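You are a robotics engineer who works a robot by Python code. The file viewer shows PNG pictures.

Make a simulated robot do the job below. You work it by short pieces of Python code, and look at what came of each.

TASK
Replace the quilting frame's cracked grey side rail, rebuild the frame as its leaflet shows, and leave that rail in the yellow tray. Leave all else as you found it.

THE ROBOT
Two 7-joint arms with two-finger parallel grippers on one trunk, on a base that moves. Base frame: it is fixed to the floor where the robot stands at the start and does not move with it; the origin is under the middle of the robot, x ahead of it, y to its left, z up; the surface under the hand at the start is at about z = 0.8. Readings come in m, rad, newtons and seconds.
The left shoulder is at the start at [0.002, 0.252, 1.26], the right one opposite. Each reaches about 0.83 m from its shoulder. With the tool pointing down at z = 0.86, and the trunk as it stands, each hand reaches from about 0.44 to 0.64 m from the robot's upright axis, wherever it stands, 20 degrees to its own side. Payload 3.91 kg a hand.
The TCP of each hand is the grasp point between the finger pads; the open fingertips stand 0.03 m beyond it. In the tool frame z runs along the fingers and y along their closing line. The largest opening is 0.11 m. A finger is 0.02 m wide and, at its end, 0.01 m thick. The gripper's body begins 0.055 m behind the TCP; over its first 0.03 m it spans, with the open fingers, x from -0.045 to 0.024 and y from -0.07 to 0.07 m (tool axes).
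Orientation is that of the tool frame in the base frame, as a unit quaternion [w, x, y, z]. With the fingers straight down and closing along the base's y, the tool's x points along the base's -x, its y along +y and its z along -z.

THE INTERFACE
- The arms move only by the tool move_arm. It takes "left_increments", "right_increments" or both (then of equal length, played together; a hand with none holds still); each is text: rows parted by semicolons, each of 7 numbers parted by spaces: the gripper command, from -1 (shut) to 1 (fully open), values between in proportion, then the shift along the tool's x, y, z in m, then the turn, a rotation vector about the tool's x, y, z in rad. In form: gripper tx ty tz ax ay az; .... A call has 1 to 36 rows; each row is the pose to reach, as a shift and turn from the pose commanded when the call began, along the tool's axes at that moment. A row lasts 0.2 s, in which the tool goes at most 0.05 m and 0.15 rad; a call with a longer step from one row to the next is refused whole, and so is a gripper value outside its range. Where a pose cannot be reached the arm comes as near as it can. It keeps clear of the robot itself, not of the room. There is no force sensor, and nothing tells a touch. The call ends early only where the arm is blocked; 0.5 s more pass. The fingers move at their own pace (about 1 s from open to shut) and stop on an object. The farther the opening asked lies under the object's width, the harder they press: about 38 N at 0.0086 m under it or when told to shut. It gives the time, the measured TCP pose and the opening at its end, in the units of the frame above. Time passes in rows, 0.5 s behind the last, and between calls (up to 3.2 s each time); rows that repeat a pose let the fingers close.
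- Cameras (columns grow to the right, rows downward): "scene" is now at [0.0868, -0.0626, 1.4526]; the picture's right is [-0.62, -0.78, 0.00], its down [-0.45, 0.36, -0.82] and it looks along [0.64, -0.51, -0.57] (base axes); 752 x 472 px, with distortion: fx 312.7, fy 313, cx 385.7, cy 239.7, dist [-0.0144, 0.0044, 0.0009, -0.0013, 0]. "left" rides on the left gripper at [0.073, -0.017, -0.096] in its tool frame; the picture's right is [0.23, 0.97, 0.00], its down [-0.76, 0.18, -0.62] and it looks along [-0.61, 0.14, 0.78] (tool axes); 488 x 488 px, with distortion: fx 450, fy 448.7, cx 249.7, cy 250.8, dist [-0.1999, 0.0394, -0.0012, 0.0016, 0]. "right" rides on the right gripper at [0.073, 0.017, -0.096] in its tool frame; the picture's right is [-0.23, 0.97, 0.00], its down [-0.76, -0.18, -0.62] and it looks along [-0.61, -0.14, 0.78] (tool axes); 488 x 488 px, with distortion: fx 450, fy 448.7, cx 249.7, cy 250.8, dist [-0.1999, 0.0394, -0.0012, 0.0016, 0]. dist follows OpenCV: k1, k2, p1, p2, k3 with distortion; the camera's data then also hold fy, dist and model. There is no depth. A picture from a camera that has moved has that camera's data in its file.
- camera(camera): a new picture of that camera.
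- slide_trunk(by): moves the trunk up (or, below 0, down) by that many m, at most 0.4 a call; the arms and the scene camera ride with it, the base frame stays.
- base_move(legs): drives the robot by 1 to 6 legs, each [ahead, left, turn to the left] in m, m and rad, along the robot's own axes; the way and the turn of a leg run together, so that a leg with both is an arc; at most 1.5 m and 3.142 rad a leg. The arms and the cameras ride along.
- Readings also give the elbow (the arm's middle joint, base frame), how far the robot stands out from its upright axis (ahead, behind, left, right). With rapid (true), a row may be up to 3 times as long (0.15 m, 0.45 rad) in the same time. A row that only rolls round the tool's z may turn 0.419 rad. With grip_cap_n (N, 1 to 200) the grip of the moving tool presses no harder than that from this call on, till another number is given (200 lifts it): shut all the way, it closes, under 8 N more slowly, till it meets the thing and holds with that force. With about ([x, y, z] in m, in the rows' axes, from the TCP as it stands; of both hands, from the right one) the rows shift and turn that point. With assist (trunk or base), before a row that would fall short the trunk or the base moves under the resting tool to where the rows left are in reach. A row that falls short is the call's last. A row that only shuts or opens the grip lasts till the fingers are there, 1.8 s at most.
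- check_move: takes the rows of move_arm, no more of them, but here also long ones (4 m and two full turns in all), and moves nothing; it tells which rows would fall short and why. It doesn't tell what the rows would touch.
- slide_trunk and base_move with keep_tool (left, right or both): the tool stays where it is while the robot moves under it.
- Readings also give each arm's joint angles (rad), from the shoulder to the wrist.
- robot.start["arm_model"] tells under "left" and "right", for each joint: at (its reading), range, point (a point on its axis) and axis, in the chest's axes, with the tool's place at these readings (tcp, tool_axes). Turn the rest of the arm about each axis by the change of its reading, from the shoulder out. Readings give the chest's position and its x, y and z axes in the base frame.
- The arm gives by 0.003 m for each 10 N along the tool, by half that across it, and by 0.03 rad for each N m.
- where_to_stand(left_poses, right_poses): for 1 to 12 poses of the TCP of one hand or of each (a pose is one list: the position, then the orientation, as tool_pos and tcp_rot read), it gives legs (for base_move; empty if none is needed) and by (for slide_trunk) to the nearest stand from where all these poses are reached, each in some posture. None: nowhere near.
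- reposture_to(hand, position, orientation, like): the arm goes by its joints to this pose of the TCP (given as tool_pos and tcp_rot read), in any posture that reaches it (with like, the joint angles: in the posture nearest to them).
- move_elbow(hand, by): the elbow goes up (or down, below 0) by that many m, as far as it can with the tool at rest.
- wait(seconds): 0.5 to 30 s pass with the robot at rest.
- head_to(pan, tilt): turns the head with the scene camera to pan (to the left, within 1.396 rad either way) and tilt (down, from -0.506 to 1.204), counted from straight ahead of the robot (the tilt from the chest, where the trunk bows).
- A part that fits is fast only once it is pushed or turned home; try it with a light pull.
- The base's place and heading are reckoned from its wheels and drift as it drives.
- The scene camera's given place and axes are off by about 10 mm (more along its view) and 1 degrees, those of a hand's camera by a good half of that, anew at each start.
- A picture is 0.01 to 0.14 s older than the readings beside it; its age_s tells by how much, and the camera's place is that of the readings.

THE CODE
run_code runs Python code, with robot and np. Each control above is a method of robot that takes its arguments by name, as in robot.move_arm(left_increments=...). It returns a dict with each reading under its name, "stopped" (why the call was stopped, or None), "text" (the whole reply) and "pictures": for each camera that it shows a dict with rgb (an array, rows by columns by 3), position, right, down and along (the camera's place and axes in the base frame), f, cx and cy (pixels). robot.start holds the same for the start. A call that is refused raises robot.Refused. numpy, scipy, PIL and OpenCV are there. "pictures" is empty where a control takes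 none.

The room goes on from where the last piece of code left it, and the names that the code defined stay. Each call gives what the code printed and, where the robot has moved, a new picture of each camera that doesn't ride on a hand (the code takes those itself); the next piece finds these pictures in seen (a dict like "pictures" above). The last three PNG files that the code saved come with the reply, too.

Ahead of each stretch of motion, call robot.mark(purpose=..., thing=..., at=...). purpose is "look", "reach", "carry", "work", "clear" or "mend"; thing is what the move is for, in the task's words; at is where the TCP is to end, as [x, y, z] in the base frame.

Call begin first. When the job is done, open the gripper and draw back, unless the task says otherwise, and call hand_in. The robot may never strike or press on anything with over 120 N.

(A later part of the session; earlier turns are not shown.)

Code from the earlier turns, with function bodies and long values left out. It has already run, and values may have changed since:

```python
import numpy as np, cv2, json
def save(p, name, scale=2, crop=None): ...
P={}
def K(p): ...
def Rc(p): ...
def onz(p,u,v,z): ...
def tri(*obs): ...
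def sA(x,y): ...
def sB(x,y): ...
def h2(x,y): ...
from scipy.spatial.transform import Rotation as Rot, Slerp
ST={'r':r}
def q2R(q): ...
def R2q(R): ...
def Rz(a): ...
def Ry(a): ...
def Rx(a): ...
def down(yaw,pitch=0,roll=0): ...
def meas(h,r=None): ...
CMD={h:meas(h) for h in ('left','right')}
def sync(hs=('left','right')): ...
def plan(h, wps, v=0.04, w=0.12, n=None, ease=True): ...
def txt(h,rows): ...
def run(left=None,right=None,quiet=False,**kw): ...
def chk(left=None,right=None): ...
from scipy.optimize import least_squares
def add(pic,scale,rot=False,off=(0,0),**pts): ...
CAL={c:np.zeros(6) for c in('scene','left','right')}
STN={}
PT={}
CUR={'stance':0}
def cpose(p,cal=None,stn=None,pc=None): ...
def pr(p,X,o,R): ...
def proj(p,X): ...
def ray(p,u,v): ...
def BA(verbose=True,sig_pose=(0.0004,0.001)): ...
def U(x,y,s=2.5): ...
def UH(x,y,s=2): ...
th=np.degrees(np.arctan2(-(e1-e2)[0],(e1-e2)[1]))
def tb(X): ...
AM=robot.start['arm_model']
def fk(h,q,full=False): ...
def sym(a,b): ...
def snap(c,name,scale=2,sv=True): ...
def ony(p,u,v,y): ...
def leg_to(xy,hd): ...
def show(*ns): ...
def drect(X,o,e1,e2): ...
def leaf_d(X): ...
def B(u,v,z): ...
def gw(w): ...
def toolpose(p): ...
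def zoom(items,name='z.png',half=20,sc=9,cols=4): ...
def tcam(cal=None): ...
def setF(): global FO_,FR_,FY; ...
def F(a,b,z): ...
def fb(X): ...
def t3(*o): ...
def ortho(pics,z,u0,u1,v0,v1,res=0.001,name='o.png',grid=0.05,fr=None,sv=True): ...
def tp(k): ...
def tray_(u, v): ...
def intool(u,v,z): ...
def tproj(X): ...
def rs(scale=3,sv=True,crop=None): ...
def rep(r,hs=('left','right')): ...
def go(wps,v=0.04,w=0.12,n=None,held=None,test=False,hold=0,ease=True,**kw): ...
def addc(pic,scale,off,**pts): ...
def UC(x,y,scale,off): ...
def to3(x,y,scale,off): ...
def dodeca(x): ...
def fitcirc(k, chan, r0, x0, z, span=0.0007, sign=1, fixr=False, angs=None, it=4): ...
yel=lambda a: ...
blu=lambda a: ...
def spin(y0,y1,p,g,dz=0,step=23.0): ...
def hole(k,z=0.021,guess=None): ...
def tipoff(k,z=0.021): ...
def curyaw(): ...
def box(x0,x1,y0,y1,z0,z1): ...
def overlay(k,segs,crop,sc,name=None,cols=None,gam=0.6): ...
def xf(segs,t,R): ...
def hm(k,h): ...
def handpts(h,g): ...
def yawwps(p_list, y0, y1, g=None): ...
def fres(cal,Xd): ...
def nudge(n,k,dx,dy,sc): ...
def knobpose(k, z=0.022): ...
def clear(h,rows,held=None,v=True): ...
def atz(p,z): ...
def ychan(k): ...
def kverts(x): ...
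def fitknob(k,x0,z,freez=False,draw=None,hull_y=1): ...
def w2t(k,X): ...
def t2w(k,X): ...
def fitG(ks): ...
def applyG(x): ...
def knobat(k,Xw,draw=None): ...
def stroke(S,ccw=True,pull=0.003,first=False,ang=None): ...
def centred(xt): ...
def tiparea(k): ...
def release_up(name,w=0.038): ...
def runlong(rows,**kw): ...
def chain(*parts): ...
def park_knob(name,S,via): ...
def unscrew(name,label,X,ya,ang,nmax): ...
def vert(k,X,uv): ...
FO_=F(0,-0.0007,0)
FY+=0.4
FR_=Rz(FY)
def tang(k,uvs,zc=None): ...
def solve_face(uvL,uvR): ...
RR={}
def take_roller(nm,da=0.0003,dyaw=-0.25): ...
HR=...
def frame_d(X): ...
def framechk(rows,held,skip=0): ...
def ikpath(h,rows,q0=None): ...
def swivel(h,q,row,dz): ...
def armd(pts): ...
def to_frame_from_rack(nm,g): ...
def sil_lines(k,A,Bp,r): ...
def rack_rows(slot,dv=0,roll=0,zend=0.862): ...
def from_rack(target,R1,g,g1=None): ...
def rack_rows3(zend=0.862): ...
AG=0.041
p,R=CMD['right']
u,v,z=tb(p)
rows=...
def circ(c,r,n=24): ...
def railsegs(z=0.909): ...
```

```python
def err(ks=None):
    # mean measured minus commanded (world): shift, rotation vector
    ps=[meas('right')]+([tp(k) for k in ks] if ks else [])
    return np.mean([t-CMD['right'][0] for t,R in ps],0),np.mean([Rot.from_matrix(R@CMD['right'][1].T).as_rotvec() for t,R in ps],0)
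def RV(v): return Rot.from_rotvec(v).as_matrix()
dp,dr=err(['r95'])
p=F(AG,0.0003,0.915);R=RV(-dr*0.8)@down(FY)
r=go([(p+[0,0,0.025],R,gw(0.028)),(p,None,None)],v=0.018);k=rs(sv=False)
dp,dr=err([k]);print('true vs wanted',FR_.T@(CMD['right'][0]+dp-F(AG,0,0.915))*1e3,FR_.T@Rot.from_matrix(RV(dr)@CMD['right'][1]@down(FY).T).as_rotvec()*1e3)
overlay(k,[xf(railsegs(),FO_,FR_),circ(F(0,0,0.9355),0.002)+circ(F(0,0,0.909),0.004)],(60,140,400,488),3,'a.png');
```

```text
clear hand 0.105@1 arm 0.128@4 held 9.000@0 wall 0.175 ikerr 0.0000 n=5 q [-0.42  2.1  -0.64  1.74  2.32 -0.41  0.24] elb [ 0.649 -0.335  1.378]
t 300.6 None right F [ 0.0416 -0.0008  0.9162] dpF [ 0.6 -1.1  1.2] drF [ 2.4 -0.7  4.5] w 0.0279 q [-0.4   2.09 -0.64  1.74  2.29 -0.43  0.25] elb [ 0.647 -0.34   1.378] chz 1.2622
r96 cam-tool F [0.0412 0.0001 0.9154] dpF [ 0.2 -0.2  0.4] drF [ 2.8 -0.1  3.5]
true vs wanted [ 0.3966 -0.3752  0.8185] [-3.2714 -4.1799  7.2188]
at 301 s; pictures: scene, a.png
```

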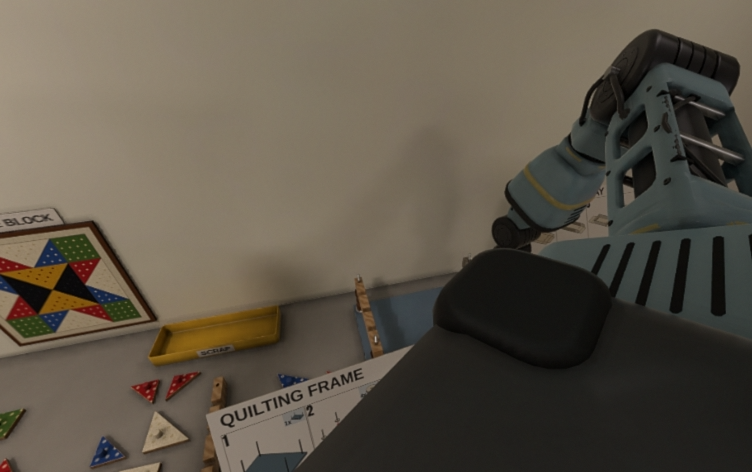

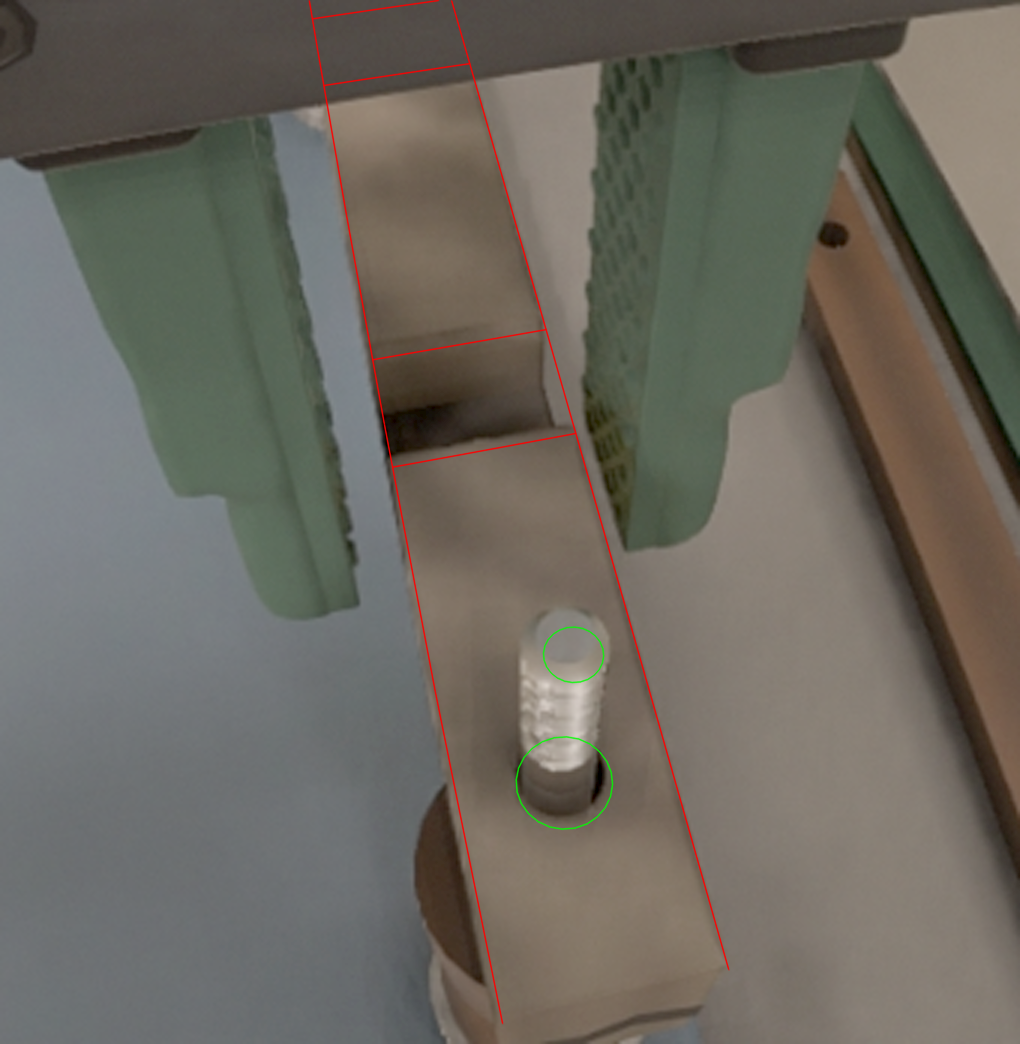

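```python
p=F(AG,0.0005,0.915);R=down(FY)
r=run(right=[(p,R,-1)]);k=rs(sv=False);RR['old']=dict(p=p,R=R,pic=k)
robot.mark(purpose="carry", thing="cracked grey side rail", at=B(0.93,0.28,0.84).tolist())
r=go([(p+[0,0,0.02],None,None)],v=0.007);k2=rs(sv=False)
im=np.hstack([np.rot90(P[kk]['rgb'],2)[130:,60:400] for kk in(k,k2)]);save(np.clip((im/255.)**0.7*255,0,255).astype(np.uint8),'a.png',2.5)
```

```text
t 301.7 None right F [ 0.0412 -0.0006  0.9166] dpF [ 0.2 -1.1  1.6] drF [ 0.3 -2.   1.5] w 0.0174 q [-0.4   2.1  -0.65  1.74  2.35 -0.41  0.21] elb [ 0.645 -0.334  1.378] chz 1.2619
r97 cam-tool F [ 0.041  -0.0003  0.9162] dpF [-0.  -0.8  1.2] drF [ 2.2 -1.6  2.3]
clear hand 0.107@3 arm 0.130@0 held 9.000@0 wall 0.175 ikerr 0.0001 n=4 q [-0.34  2.13 -0.69  1.77  2.37 -0.44  0.19] elb [ 0.641 -0.334  1.393]
t 302.9 None right F [0.04   0.0005 0.9359] dpF [-1.   0.   0.9] drF [ 0.   0.  -0.5] w 0.0174 q [-0.32  2.13 -0.7   1.77  2.36 -0.45  0.2 ] elb [ 0.642 -0.337  1.391] chz 1.2619
r98 cam-tool F [0.0408 0.0007 0.9347] dpF [-0.2  0.2 -0.3] drF [ 1.7 -1.6  3.5]
at 303 s; pictures: scene, a.png
```

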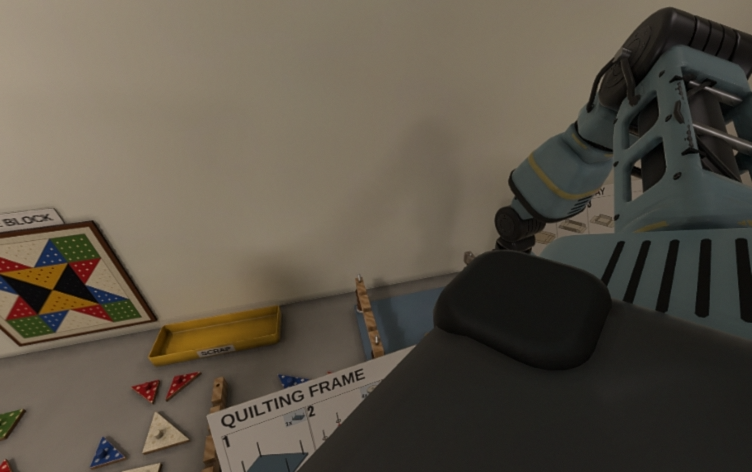

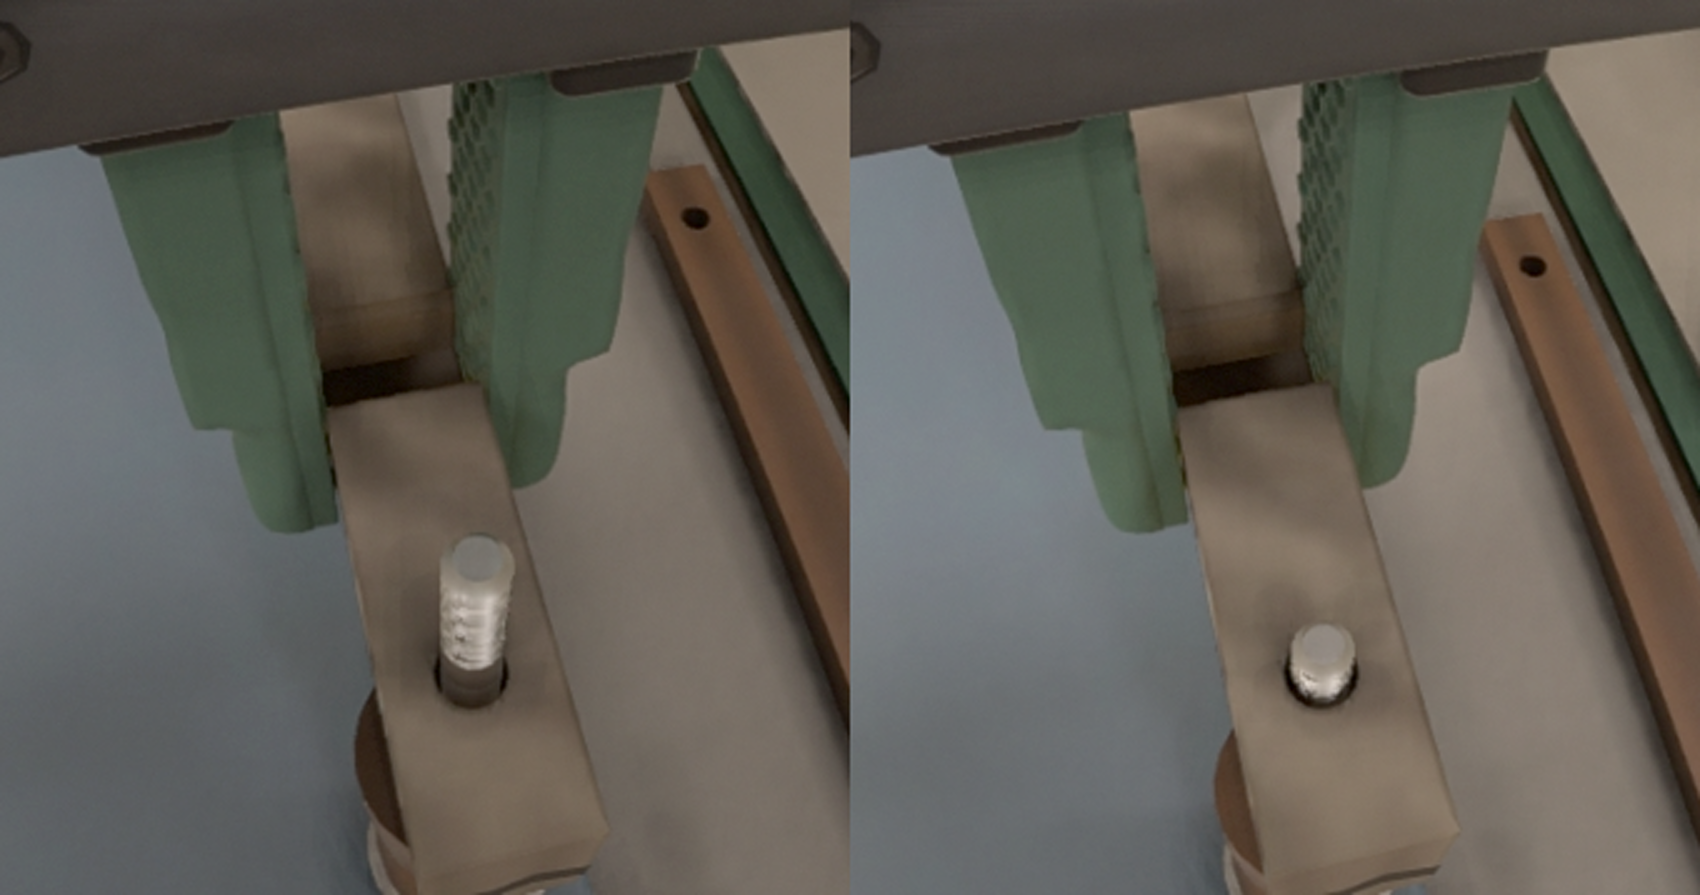

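```python
r=go([(atz(p,0.977),None,None)],v=0.010);k3=rs(sv=False);RR['old']['hover']=k3
im=np.hstack([np.rot90(P[kk]['rgb'],2)[130:,:] for kk in(k2,k3)]);save(np.clip((im/255.)**0.7*255,0,255).astype(np.uint8),'a.png',2)
```

```text
clear hand 0.104@3 arm 0.137@0 held 9.000@0 wall 0.175 ikerr 0.0002 n=6 q [-0.19  2.2  -0.77  1.81  2.4  -0.51  0.16] elb [ 0.622 -0.334  1.424]
t 304.4 None right F [0.0414 0.0008 0.977 ] dpF [0.4 0.3 0. ] drF [ 0.   0.  -0.5] w 0.0174 q [-0.18  2.2  -0.78  1.81  2.39 -0.52  0.17] elb [ 0.619 -0.335  1.421] chz 1.2619
r99 cam-tool F [ 0.0408 -0.0002  0.9772] dpF [-0.2 -0.7  0.2] drF [1.4 0.2 3.2]
at 304 s; pictures: scene, a.png
```

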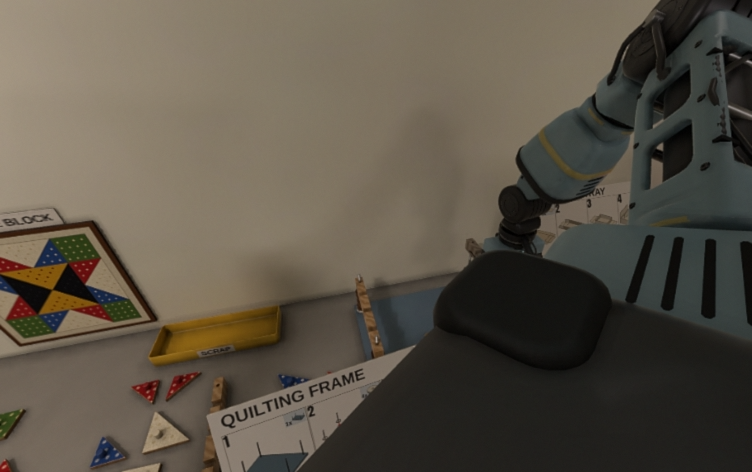

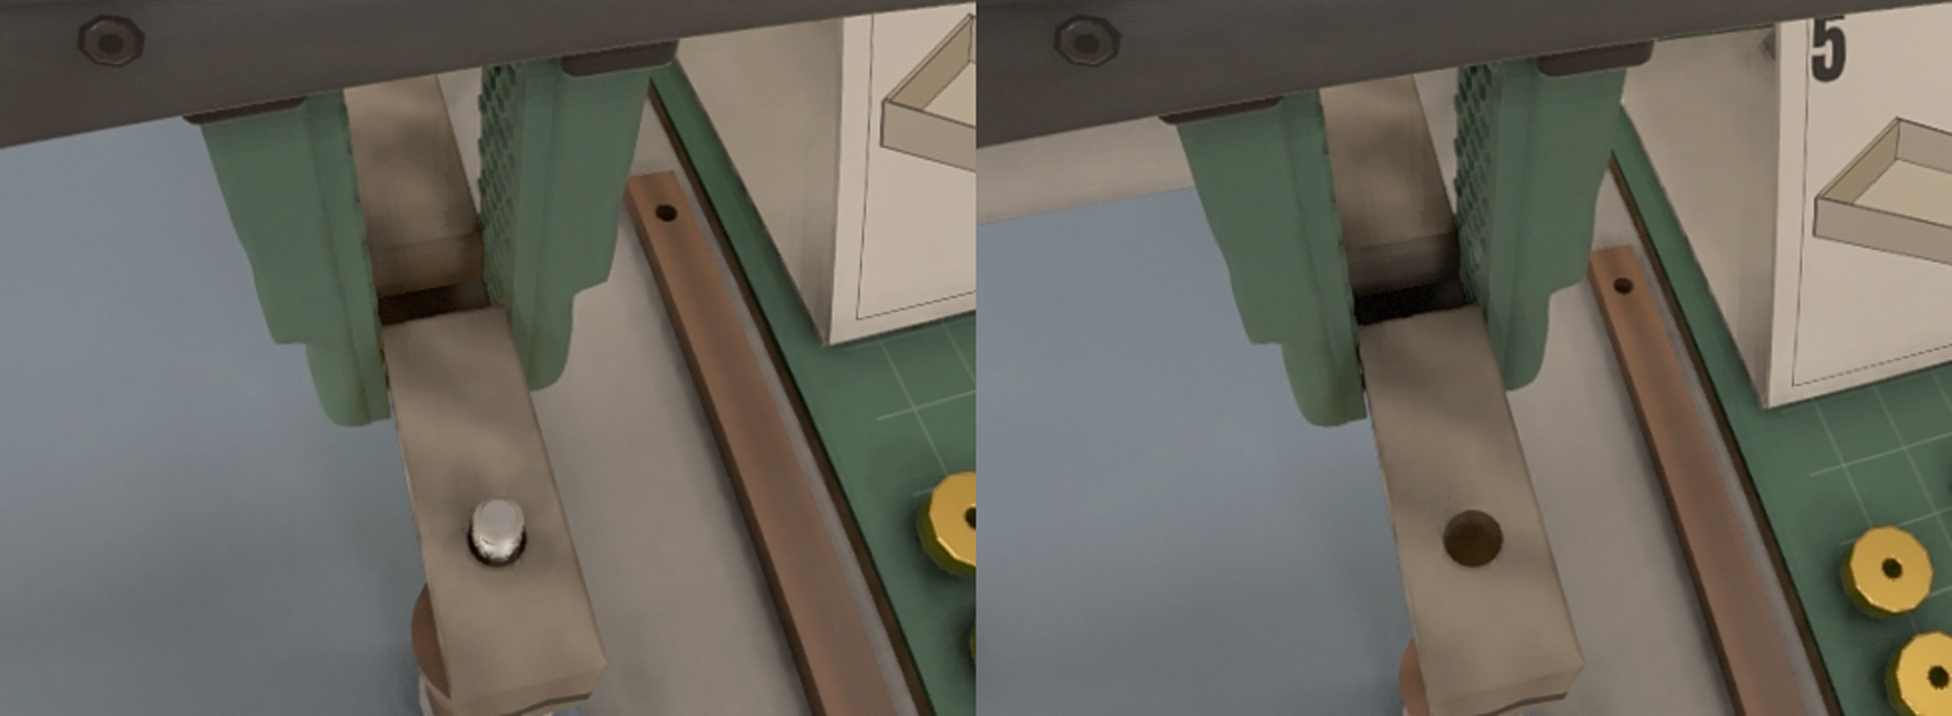

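```python
im=np.ascontiguousarray(np.rot90(P['r99']['rgb'],2));im=cv2.resize(im,None,fx=2,fy=2);im=np.clip((im/255.)**0.7*255,0,255).astype(np.uint8)
def dr(X,col):
    uv=(487-tproj(X)+.5)*2;cv2.line(im,tuple(uv[0].astype(int)),tuple(uv[1].astype(int)),col,2)
for (da,d,Z),col in zip([(0,0.02,0.98),(0,0.035,1.04),(0.0,0.02,1.02),(0,-0.03,1.04),(0,0.06,1.05)],[(255,0,0),(0,255,0),(0,255,255),(255,255,0),(255,0,255)]):
    for a in(0,0.19): dr([[AG+da-a,-d,Z-0.9355],[AG+da-a,-d,Z-0.879]],col)
save(im,'a.png',1)
HL=np.array([[x,0,z,0.011] for x in np.linspace(0.05,-0.175,12) for z in(0.013,0.028)])
def sim(dv):
    r=dict(ST['r']);r['chest position']=(np.array(r['chest position'])+B(0,dv,0)).tolist();return r
def simclear(dv,rows,held=None,q0=None):
    sv=ST['r'];ST['r']=sim(dv)
    if q0 is not None: ST['r']['right_joint angles']=list(q0)
    try: c=clear('right',rows,held);ik=ikpath('right',rows)
    finally: ST['r']=sv
    return c,ik
p0=F(AG,0.03,1.04);up=plan('right',[(p0,None,None)],0.03,0.1);q0=ikpath('right',up)[-1][0]
def planfrom(p,R,g,wps,v=0.035,w=0.14): return chain([(p,R,g)],lambda:plan('right',wps,v,w))[1:]
for dv in(0.35,0.42,0.5,0.58):
    print('dv',dv)
    rows=planfrom(p0+B(0,dv,0),down(FY),-1,[(B(0.88,0.25,1.0),down(th+60),None),(B(0.935,0.275,0.92),down(th+90),None),(B(0.935,0.275,0.84),None,None)])
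    c,ik=simclear(dv,rows,HL,q0)
    rows=planfrom(*rows[-1],[(B(0.935,0.275,0.90),None,None),(B(0.8,0.32,0.98),down(th+45),None),(B(0.639,0.30,0.95),down(th+4.8),gw(0.035)),(B(0.639,0.30,0.836),None,None)])
    c,ik=simclear(dv,rows,None,ik[-1][0]);print(c[-6:,:2].round(3).T)
```

```text
dv 0.35
clear hand 0.117@0 arm 0.142@11 held 0.142@0 wall 0.025 ikerr 0.1161 n=15 q [-1.15  2.57  0.1   1.06  2.86 -0.64 -1.28] elb [0.725 0.215 1.312]
clear hand 0.052@14 arm 0.031@15 held 9.000@0 wall 0.025 ikerr 0.0832 n=17 q [-1.15  2.52  0.2   2.17  0.8  -0.5   2.39] elb [0.726 0.202 1.31 ]
[[0.067 0.059 0.06  0.052 0.055 0.059]
 [0.083 0.06  0.044 0.035 0.031 0.036]]
dv 0.42
clear hand 0.123@0 arm 0.141@12 held 0.150@0 wall 0.025 ikerr 0.0994 n=15 q [-1.15  2.44  0.07  1.08  2.86 -0.62 -1.41] elb [0.726 0.245 1.305]
clear hand 0.052@14 arm 0.025@16 held 9.000@0 wall 0.025 ikerr 0.0637 n=17 q [-1.13  2.16  0.16  2.22  0.78 -0.61  2.07] elb [0.709 0.156 1.29 ]
[[0.067 0.059 0.06  0.052 0.055 0.059]
 [0.083 0.06  0.044 0.033 0.026 0.025]]
dv 0.5
clear hand 0.131@0 arm 0.145@12 held 0.158@0 wall 0.025 ikerr 0.0951 n=15 q [-1.15  2.3   0.06  1.04  2.86 -0.65 -1.56] elb [0.72  0.277 1.295]
clear hand 0.052@14 arm 0.036@14 held 9.000@0 wall 0.025 ikerr 0.0562 n=17 q [-1.09  2.48 -0.33  2.21  2.86  0.38  0.07] elb [0.723 0.322 1.322]
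[[0.067 0.059 0.06  0.052 0.055 0.059]
 [0.077 0.057 0.044 0.036 0.039 0.042]]
dv 0.58
clear hand 0.152@1 arm 0.155@11 held 0.173@0 wall 0.025 ikerr 0.1142 n=15 q [-1.15  2.15  0.09  0.93  2.86 -0.72 -1.72] elb [0.708 0.313 1.284]
clear hand 0.052@14 arm 0.036@14 held 9.000@0 wall 0.025 ikerr 0.0740 n=17 q [-0.91  2.19 -0.53  2.14  2.86  0.28 -0.24] elb [0.696 0.3   1.329]
[[0.067 0.059 0.06  0.052 0.055 0.059]
 [0.083 0.06  0.044 0.036 0.038 0.039]]
at 304 s; pictures: a.png
```

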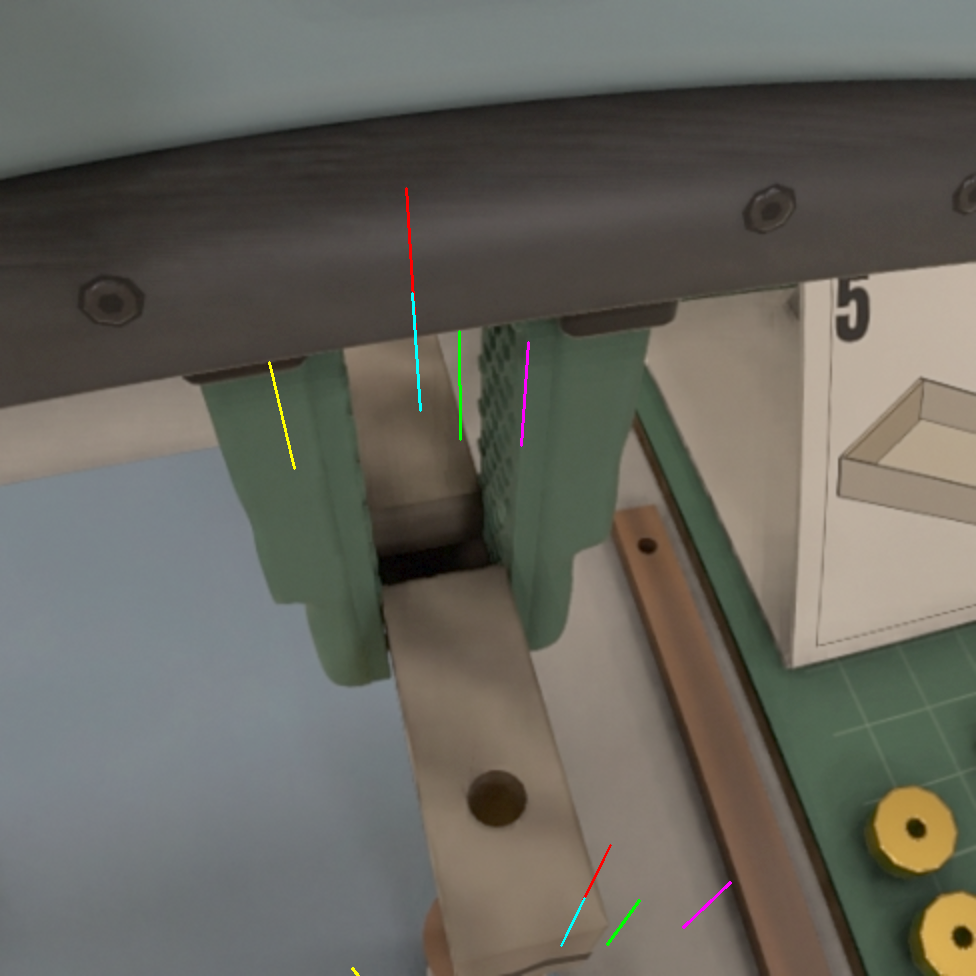

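```python
def ikpath(h,rows,q0=None):
    r=ST['r'];q=np.array(r[h+'_joint angles'],float) if q0 is None else np.array(q0);cp=np.array(r['chest position']);cR=np.array(r['chest axes']).T
    lim=np.array(AM[h]['range']);lim=lim+[0.03,-0.03];out=[]
    for p,R,g in rows:
        pt=cR.T@(p-cp);Rt=cR.T@R
        for it in range(80):
            t,Rr,pts,ax=fk(h,q,True);u,s,vt=np.linalg.svd(Rr);Rr=u@vt
            e=np.r_[pt-t,0.3*Rot.from_matrix(Rt@Rr.T).as_rotvec()]
            if np.linalg.norm(e)<2e-4: break
            J=np.r_[np.cross(ax,t-pts).T,0.3*ax.T];W=np.ones(7)
            for _ in range(3):
                Jw=J*W;dq=W*(Jw.T@np.linalg.solve(Jw@Jw.T+2e-4*np.eye(6),e))
                bad=((q<=lim[:,0]+1e-6)&(dq<0))|((q>=lim[:,1]-1e-6)&(dq>0))
                if not bad.any(): break
                W[bad]=0
            q=np.clip(q+dq*min(1,0.2/max(np.abs(dq).max(),1e-9)),lim[:,0],lim[:,1])
        out.append((q.copy(),(cR@pts.T).T+cp,np.linalg.norm(e)))
    return out
print(np.round(AM['right']['range'],2).tolist())
p0=F(AG,0.037,1.048)
r=go([(F(AG,0.008,1.0),None,None),(p0,None,None)],v=0.025,held=HL);k=rs(2);RR['old']['high']=k
q0=np.array(r['right_joint angles'])
for dv in(0.35,0.42,0.5,0.58):
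    print('dv',dv)
    rows=planfrom(p0+B(0,dv,0),down(FY),-1,[(B(0.88,0.25,1.0),down(th+60),None),(B(0.935,0.275,0.92),down(th+90),None),(B(0.935,0.275,0.84),None,None)])
    c_,ik=simclear(dv,rows,HL,q0)
    rows=planfrom(*rows[-1],[(B(0.935,0.275,0.90),None,None),(B(0.8,0.32,0.98),down(th+45),None),(B(0.639,0.30,0.95),down(th+4.8),gw(0.035)),(B(0.639,0.30,0.836),None,None)])
    c_,ik=simclear(dv,rows,None,ik[-1][0]);print(c_[-6:,:2].round(3).T)
```

```text
[[-1.15, 2.97], [-0.4, 2.57], [-2.57, 2.57], [0.03, 2.51], [-2.86, 2.86], [-2.01, 2.01], [-3.0, 3.0]]
clear hand 0.103@2 arm 0.155@0 held 0.121@0 wall 0.175 ikerr 0.0002 n=5 q [-0.08  2.36 -0.74  1.91  2.46 -0.63  0.21] elb [ 0.594 -0.314  1.473]
t 305.9 None right F [0.0416 0.0367 1.0504] dpF [ 0.6 -0.3  2.4] drF [ 0.3 -2.   1.5] w 0.0174 q [-0.01  2.31 -0.74  1.91  2.34 -0.68  0.3 ] elb [ 0.589 -0.337  1.466] chz 1.2623
r100 cam-tool F [0.0413 0.0366 1.0485] dpF [ 0.3 -0.4  0.5] drF [ 2.2 -1.1  2.1]
dv 0.35
clear hand 0.121@0 arm 0.148@11 held 0.141@0 wall 0.025 ikerr 0.0539 n=15 q [-1.12  2.54 -0.    1.33  2.83 -0.48 -1.26] elb [0.725 0.2   1.319]
clear hand 0.052@14 arm 0.033@15 held 9.000@0 wall 0.025 ikerr 0.0401 n=17 q [-1.12  2.54  0.15  2.19  0.8  -0.46  2.4 ] elb [0.725 0.205 1.32 ]
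[[0.067 0.059 0.06  0.052 0.055 0.059]
 [0.083 0.06  0.044 0.035 0.033 0.033]]
dv 0.42
clear hand 0.128@0 arm 0.141@11 held 0.148@0 wall 0.025 ikerr 0.0440 n=15 q [-1.12  2.38  0.03  1.3   2.61 -0.5  -1.21] elb [0.725 0.239 1.313]
clear hand 0.052@14 arm 0.026@15 held 9.000@0 wall 0.025 ikerr 0.0302 n=17 q [-1.12  2.22  0.11  2.22  0.73 -0.56  2.16] elb [0.714 0.174 1.297]
[[0.067 0.059 0.06  0.052 0.055 0.059]
 [0.083 0.06  0.044 0.033 0.026 0.028]]
dv 0.5
clear hand 0.136@0 arm 0.146@11 held 0.157@0 wall 0.025 ikerr 0.0368 n=15 q [-1.12  2.23  0.02  1.24  2.6  -0.54 -1.37] elb [0.718 0.269 1.301]
clear hand 0.052@14 arm -0.002@16 held 9.000@0 wall 0.025 ikerr 0.0233 n=17 q [-0.59  1.68 -0.29  2.21  0.88 -0.76  1.52] elb [0.622 0.102 1.262]
[[ 0.067  0.059  0.06   0.052  0.055  0.059]
 [ 0.083  0.06   0.044  0.029  0.009 -0.002]]
dv 0.58
clear hand 0.157@1 arm 0.151@9 held 0.174@0 wall 0.025 ikerr 0.0365 n=15 q [-1.12  2.08  0.03  1.15  2.59 -0.6  -1.53] elb [0.705 0.304 1.289]
clear hand 0.052@14 arm 0.036@14 held 9.000@0 wall 0.025 ikerr 0.0243 n=17 q [-0.93  2.2  -0.52  2.14  2.83  0.28 -0.2 ] elb [0.698 0.302 1.329]
[[0.067 0.059 0.06  0.052 0.055 0.059]
 [0.083 0.06  0.044 0.036 0.038 0.04 ]]
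at 306 s; pictures: scene, r100.png
```

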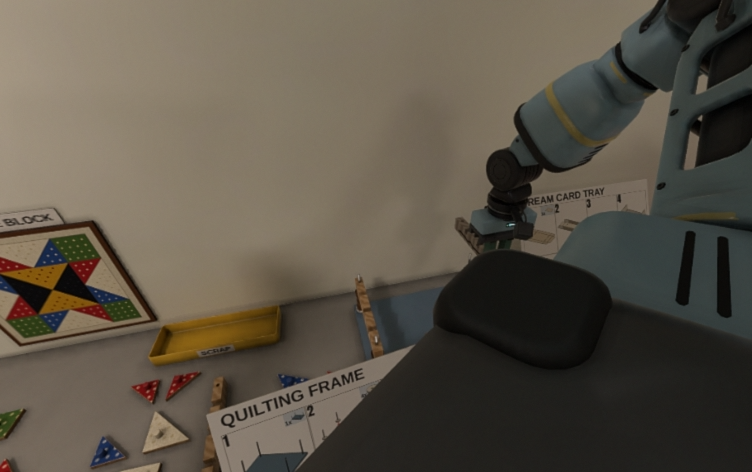

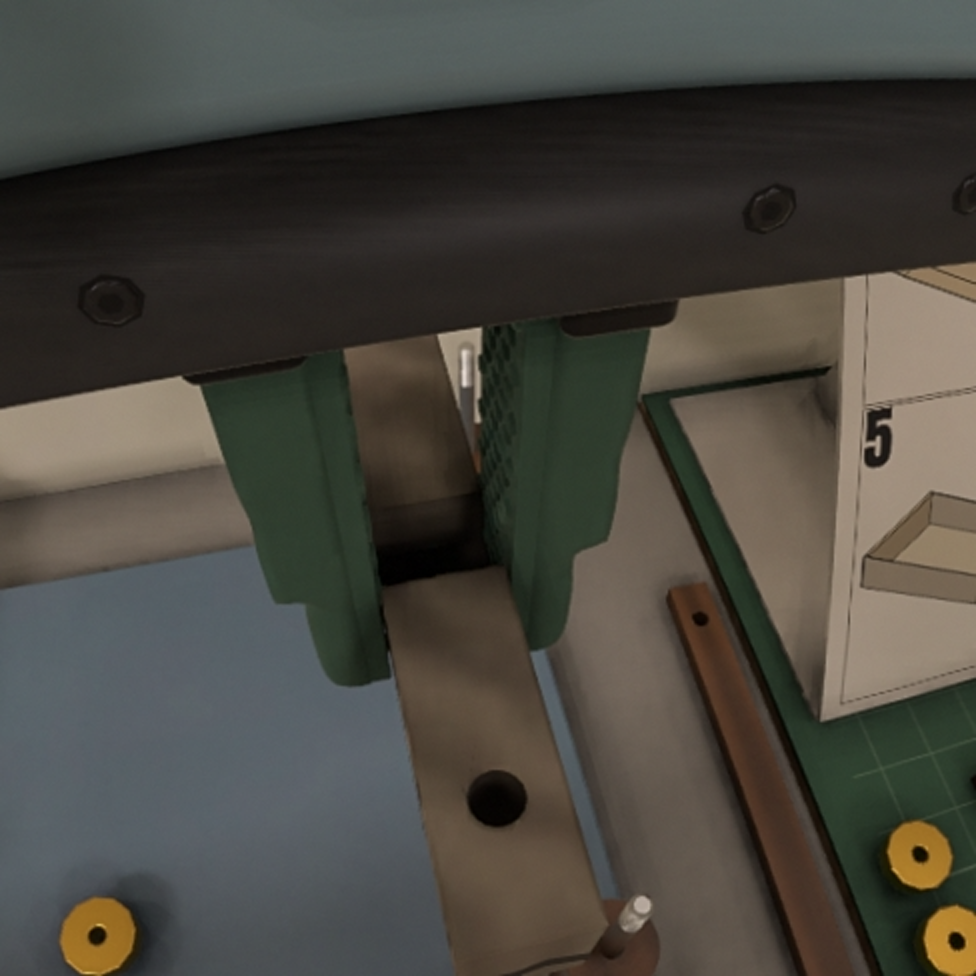

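```python
def ik1(h,pt,Rt,q,lim,reg=0.004):
    def f(x):
        t,Rr,pts,ax=fk(h,x,True);u,s,vt=np.linalg.svd(Rr);Rr=u@vt
        return np.r_[t-pt,0.3*Rot.from_matrix(Rr@Rt.T).as_rotvec(),reg*(x-q)]
    def jac(x):
        t,Rr,pts,ax=fk(h,x,True);return np.r_[np.cross(ax,t-pts).T,0.3*ax.T,reg*np.eye(7)]
    s=least_squares(f,np.clip(q,lim[:,0]+1e-6,lim[:,1]-1e-6),jac,bounds=(lim[:,0],lim[:,1]),max_nfev=60);return s.x,np.linalg.norm(s.fun[:6])
def ikpath(h,rows,q0=None):
    r=ST['r'];q=np.array(r[h+'_joint angles'],float) if q0 is None else np.array(q0);cp=np.array(r['chest position']);cR=np.array(r['chest axes']).T
    lim=np.array(AM[h]['range'])+[0.02,-0.02];out=[]
    for p,R,g in rows:
        q,e=ik1(h,cR.T@(p-cp),cR.T@R,q,lim);pts=fk(h,q,True)[2]
        out.append((q.copy(),(cR@pts.T).T+cp,e))
    return out
for dv in(0.30,0.36,0.42,0.5):
    print('dv',dv)
    rows=planfrom(p0+B(0,dv,0),down(FY),-1,[(B(0.88,0.25,1.0),down(th+60),None),(B(0.935,0.275,0.92),down(th+90),None),(B(0.935,0.275,0.84),None,None)])
    c_,ik=simclear(dv,rows,HL,q0);print(c_[:,4].round(3))
    rows=planfrom(*rows[-1],[(B(0.935,0.275,0.90),None,None),(B(0.8,0.32,0.98),down(th+45),None),(B(0.639,0.30,0.95),down(th+4.8),gw(0.035)),(B(0.639,0.30,0.836),None,None)])
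    c_,ik=simclear(dv,rows,None,ik[-1][0]);print(c_[-6:,:2].round(3).T)
def pq(p,R): q=Rot.from_matrix(R).as_quat();return [*map(float,p),float(q[3]),*map(float,q[:3])]
w=robot.where_to_stand(right_poses=[pq(B(0.935,0.275,0.84),down(th+90)),pq(B(0.639,0.30,0.836),down(th+4.8))]);print(w['text'])
```

```text
dv 0.3
clear hand 0.116@0 arm 0.150@14 held 0.135@0 wall 0.025 ikerr 0.0623 n=15 q [-1.13  2.55  0.14  1.34  2.54 -0.51 -0.97] elb [0.725 0.158 1.318]
[0.    0.    0.    0.    0.    0.    0.    0.    0.    0.    0.    0.007 0.028 0.051 0.062]
clear hand 0.052@14 arm 0.027@16 held 9.000@0 wall 0.025 ikerr 0.0486 n=17 q [-1.13  2.55  0.29  2.15  1.03 -0.51  2.23] elb [0.724 0.162 1.32 ]
[[0.067 0.059 0.06  0.052 0.055 0.059]
 [0.083 0.06  0.044 0.034 0.029 0.027]]
dv 0.36
clear hand 0.122@0 arm 0.146@11 held 0.142@0 wall 0.025 ikerr 0.0490 n=15 q [-1.13  2.54 -0.    1.32  2.78 -0.48 -1.22] elb [0.725 0.212 1.317]
[0.    0.    0.    0.    0.    0.    0.    0.    0.    0.    0.    0.    0.014 0.038 0.049]
clear hand 0.052@14 arm 0.031@15 held 9.000@0 wall 0.025 ikerr 0.0349 n=17 q [-1.13  2.55  0.12  2.19  0.73 -0.45  2.47] elb [0.725 0.218 1.318]
[[0.067 0.059 0.06  0.052 0.055 0.059]
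 [0.083 0.06  0.044 0.034 0.031 0.035]]
dv 0.42
clear hand 0.128@0 arm 0.144@11 held 0.148@0 wall 0.025 ikerr 0.0407 n=15 q [-1.13  2.41 -0.    1.3   2.72 -0.5  -1.29] elb [0.724 0.23  1.309]
[0.    0.    0.    0.    0.    0.    0.    0.    0.    0.    0.    0.    0.006 0.029 0.041]
clear hand 0.052@14 arm 0.025@15 held 9.000@0 wall 0.025 ikerr 0.0267 n=17 q [-1.13  2.18  0.15  2.22  0.77 -0.6   2.1 ] elb [0.711 0.161 1.292]
[[0.067 0.059 0.06  0.052 0.055 0.059]
 [0.083 0.06  0.044 0.032 0.025 0.026]]
dv 0.5
clear hand 0.136@0 arm 0.150@11 held 0.157@0 wall 0.025 ikerr 0.0342 n=15 q [-1.13  2.25 -0.    1.24  2.68 -0.54 -1.42] elb [0.716 0.258 1.296]
[0.    0.    0.    0.    0.    0.    0.    0.    0.    0.    0.    0.    0.001 0.023 0.034]
clear hand 0.052@14 arm -0.008@16 held 9.000@0 wall 0.025 ikerr 0.0207 n=17 q [-0.35  1.63 -0.5   2.21  0.89 -0.8   1.47] elb [0.611 0.092 1.253]
[[ 0.067  0.059  0.06   0.052  0.055  0.059]
 [ 0.083  0.06   0.044  0.025  0.003 -0.008]]
legs: [[0.075, 0.15, 0.0], [0.0, 0.0, 0.262]]
by: -0.1
at 306 s; pictures: scene
```

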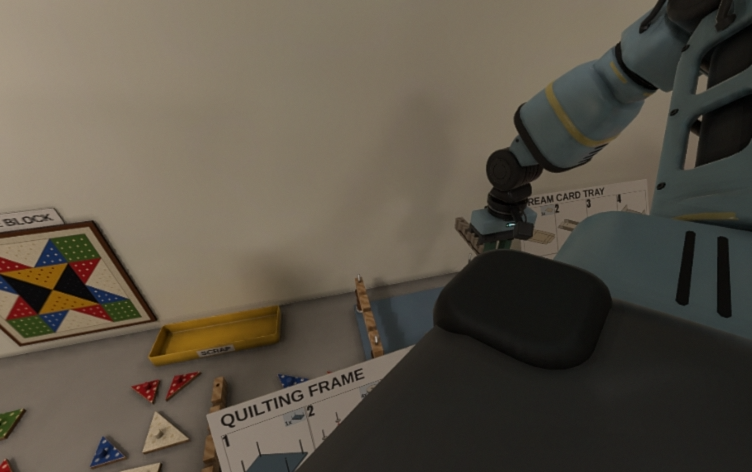

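```python
def shifted(rows,dv): return [(p-B(0,dv,0),R,g) for p,R,g in rows]
for dv in(0.30,0.38,0.46,0.54):
    print('dv',dv)
    r1=planfrom(p0+B(0,dv,0),down(FY),-1,[(B(0.88,0.25,1.0),down(th+60),None),(B(0.935,0.275,0.92),down(th+90),None),(B(0.935,0.275,0.84),None,None)])
    r2=planfrom(*r1[-1],[(B(0.935,0.275,0.90),None,None),(B(0.8,0.32,0.98),down(th+45),None),(B(0.639,0.30,0.95),down(th+4.8),gw(0.035)),(B(0.639,0.30,0.836),None,None)])
    chk(right=shifted(r1+r2,dv))
    for q_ in([-0.3,1.4,0,1.3,1.4,-1.2,-0.8],[-0.8,1.9,0.3,1.3,1.9,-0.8,-0.9]):
        c_,ik=simclear(dv,r1[-1:],HL,q_)
```

```text
dv 0.3
every row is in reach
clear hand 0.307@0 arm -0.022@0 held 0.412@0 wall 0.025 ikerr 0.0002 n=1 q [ 0.87  0.64 -0.56  0.93  0.82 -1.49 -0.96] elb [0.672 0.119 1.074]
clear hand 0.307@0 arm 0.150@0 held 0.412@0 wall 0.025 ikerr 0.0623 n=1 q [-1.13  2.55  0.14  1.34  2.54 -0.51 -0.96] elb [0.725 0.158 1.318]
dv 0.38
every row is in reach
clear hand 0.307@0 arm -0.024@0 held 0.412@0 wall 0.025 ikerr 0.0002 n=1 q [ 0.74  0.79 -0.48  1.02  0.9  -1.48 -1.04] elb [0.661 0.14  1.076]
clear hand 0.307@0 arm 0.148@0 held 0.412@0 wall 0.025 ikerr 0.0460 n=1 q [-1.13  2.49  0.01  1.32  2.75 -0.49 -1.23] elb [0.726 0.217 1.314]
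dv 0.46
every row is in reach
clear hand 0.307@0 arm -0.019@0 held 0.412@0 wall 0.025 ikerr 0.0002 n=1 q [ 0.63  0.91 -0.41  1.03  0.99 -1.44 -1.15] elb [0.649 0.174 1.087]
clear hand 0.307@0 arm 0.151@0 held 0.412@0 wall 0.025 ikerr 0.0367 n=1 q [-1.13  2.32  0.01  1.27  2.68 -0.52 -1.34] elb [0.721 0.242 1.302]
dv 0.54
every row is in reach
clear hand 0.307@0 arm -0.007@0 held 0.412@0 wall 0.025 ikerr 0.0003 n=1 q [ 0.54  1.01 -0.34  0.95  1.08 -1.38 -1.31] elb [0.639 0.222 1.101]
clear hand 0.307@0 arm 0.163@0 held 0.412@0 wall 0.025 ikerr 0.0333 n=1 q [-1.13  2.17  0.01  1.2   2.66 -0.57 -1.49] elb [0.709 0.274 1.29 ]
at 306 s; pictures: scene
```

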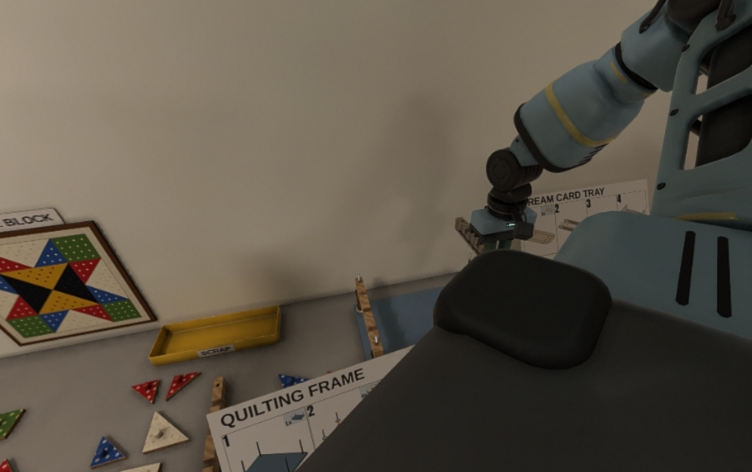

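```python
rng=np.random.default_rng(0);LIM=np.array(AM['right']['range'])+[0.02,-0.02]
def stance_chest(du,dv,dh):
    r=ST['r'];x,y,h=r['robot x, y, heading'];o=np.array([x,y,0]);Q=Rz(dh)
    return o+B(du,dv,0)+Q@(np.array(r['chest position'])-o),Q@np.array(r['chest axes']).T
def postures(st,p,R,n=40):
    cp,cR=stance_chest(*st);out=[]
    for i in range(n):
        q=np.array([rng.uniform(-1.1,1.5),rng.uniform(0,2.5),rng.uniform(-1.5,1),1.5,rng.uniform(0,2.8),rng.uniform(-1.5,0.5),rng.uniform(-1.5,1.5)])
        q,e=ik1('right',cR.T@(p-cp),cR.T@R,q,LIM,0.002)
        if e<6e-4:
            pts=(cR@fk('right',q,True)[2].T).T+cp;f=np.linspace(0,1,13)[:,None];fa=pts[3]+f*(pts[5]-pts[3]);ua=pts[1]+f*(pts[3]-pts[1])
            out.append((tb(pts[3]),min((leaf_d(fa)-0.068).min(),(leaf_d(ua)-0.07).min()),q))
    return sorted(out,key=lambda x:-x[0][2])
for st in[(0,0.42,0),(0,0.55,0),(0,0.65,0),(0,0.72,0)]:
    for nm,(p,R) in dict(tray=(B(0.93,0.275,0.84),down(th+90)),spare=(B(0.639,0.30,0.836),down(th+4.8))).items():
        o=postures(st,p,R,30);o=[x for x in o if x[0][1]<st[1]-0.05]
        print(st,nm,len(o),[(np.round(x[0][1:],2).tolist(),round(x[1],3)) for x in o[::max(1,len(o)//6)]])
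```

```text
(0, 0.42, 0) tray 23 [([0.16, 1.22], np.float64(0.092)), ([0.14, 1.16], np.float64(0.048)), ([0.13, 1.15], np.float64(0.035)), ([0.13, 1.13], np.float64(0.024)), ([0.14, 1.12], np.float64(0.015)), ([0.14, 1.1], np.float64(-0.008)), ([0.16, 1.06], np.float64(-0.038)), ([0.22, 1.02], np.float64(-0.055))]
(0, 0.42, 0) spare 27 [([0.16, 1.29], np.float64(0.026)), ([0.04, 1.2], np.float64(-0.011)), ([0.03, 1.18], np.float64(-0.017)), ([0.03, 1.17], np.float64(-0.022)), ([0.02, 1.12], np.float64(-0.058)), ([0.02, 1.08], np.float64(-0.068)), ([0.08, 0.99], np.float64(-0.067))]
(0, 0.55, 0) tray 22 [([0.22, 1.19], np.float64(0.077)), ([0.21, 1.16], np.float64(0.04)), ([0.21, 1.13], np.float64(0.017)), ([0.22, 1.12], np.float64(0.009)), ([0.22, 1.11], np.float64(0.001)), ([0.22, 1.11], np.float64(-0.0)), ([0.22, 1.1], np.float64(-0.008)), ([0.38, 1.03], np.float64(0.101))]
(0, 0.55, 0) spare 30 [([0.31, 1.33], np.float64(0.041)), ([0.14, 1.29], np.float64(0.005)), ([0.13, 1.28], np.float64(0.001)), ([0.13, 1.28], np.float64(-0.002)), ([0.12, 1.27], np.float64(-0.01)), ([0.12, 1.08], np.float64(-0.041))]
(0, 0.65, 0) tray 27 [([0.32, 1.19], np.float64(0.112)), ([0.31, 1.15], np.float64(0.073)), ([0.31, 1.15], np.float64(0.067)), ([0.31, 1.14], np.float64(0.063)), ([0.31, 1.13], np.float64(0.059)), ([0.31, 1.12], np.float64(0.056)), ([0.35, 1.08], np.float64(0.077))]
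(0, 0.65, 0) spare 30 [([0.3, 1.33], np.float64(0.038)), ([0.26, 1.33], np.float64(0.028)), ([0.24, 1.32], np.float64(0.022)), ([0.22, 1.32], np.float64(0.017)), ([0.2, 1.3], np.float64(0.008)), ([0.17, 1.17], np.float64(-0.019))]
(0, 0.72, 0) tray 0 []
(0, 0.72, 0) spare 30 [([0.32, 1.33], np.float64(0.037)), ([0.32, 1.33], np.float64(0.037)), ([0.32, 1.33], np.float64(0.036)), ([0.3, 1.33], np.float64(0.03)), ([0.29, 1.33], np.float64(0.028)), ([0.27, 1.12], np.float64(0.011))]
at 306 s; pictures: none, as the robot has not moved
```

```python
for st in[(0,0.66,0),(0,0.70,0),(0,0.74,0)]:
    for nm,(p,R) in dict(tray=(B(0.928,0.385,0.84),down(th-90)),spare=(B(0.639,0.30,0.836),down(th+4.8))).items():
        o=postures(st,p,R,24);o=[x for x in o if x[0][1]<st[1]-0.1]
        print(st,nm,len(o),[(np.round(x[0][1:],2).tolist(),round(float(x[1]),3)) for x in o[::max(1,len(o)//5)]],o[0][2].round(2) if o else None)
a=ortho(['s2','s1'],0.0,-0.4,0.9,-0.6,1.8,res=0.003,grid=0.2,sv=False);b=ortho(['s1','s2'],0.8,0.0,1.3,-0.6,1.8,res=0.003,grid=0.2,sv=False);b2=ortho(['s1'],0.8,0.0,1.3,-0.6,1.8,res=0.003,grid=0.2,sv=False)
save(np.vstack([a,b,b2]),'a.png',1.3)
```

```text
(0, 0.66, 0) tray 14 [([0.35, 1.22], 0.154), ([0.32, 1.16], 0.09), ([0.32, 1.15], 0.079), ([0.32, 1.14], 0.077), ([0.34, 1.09], 0.066), ([0.35, 1.08], 0.071), ([0.44, 1.03], 0.167)] [ 1.52  1.19 -2.22  0.99 -1.1   0.87 -1.3 ]
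(0, 0.66, 0) spare 24 [([0.3, 1.33], 0.037), ([0.27, 1.33], 0.03), ([0.23, 1.32], 0.019), ([0.22, 1.31], 0.012), ([0.19, 1.17], -0.015), ([0.21, 1.11], -0.005)] [-0.58  1.99 -0.86  2.    2.84  0.12 -0.47]
(0, 0.7, 0) tray 14 [([0.36, 1.17], 0.123), ([0.35, 1.16], 0.11), ([0.35, 1.15], 0.103), ([0.36, 1.13], 0.095), ([0.37, 1.11], 0.093), ([0.52, 1.05], 0.239), ([0.44, 1.04], 0.159)] [ 0.92  1.25 -1.29  0.91 -1.46  1.07 -1.36]
(0, 0.7, 0) spare 24 [([0.32, 1.33], 0.037), ([0.32, 1.33], 0.038), ([0.3, 1.33], 0.034), ([0.29, 1.33], 0.03), ([0.24, 1.31], 0.015), ([0.23, 1.17], -0.0)] [-0.34  1.92 -1.09  1.91  2.84  0.03 -0.57]
(0, 0.74, 0) tray 16 [([0.4, 1.19], 0.172), ([0.39, 1.16], 0.142), ([0.39, 1.15], 0.138), ([0.39, 1.14], 0.132), ([0.45, 1.06], 0.167), ([0.49, 1.05], 0.211)] [ 1.21  1.26 -1.82  0.79  2.02 -0.97  1.61]
(0, 0.74, 0) spare 24 [([0.33, 1.33], 0.037), ([0.33, 1.33], 0.036), ([0.38, 1.32], 0.043), ([0.4, 1.32], 0.043), ([0.27, 1.16], 0.011), ([0.31, 1.09], 0.022)] [-0.05  1.88 -1.37  1.81  2.75 -0.07 -0.57]
at 306 s; pictures: a.png
```

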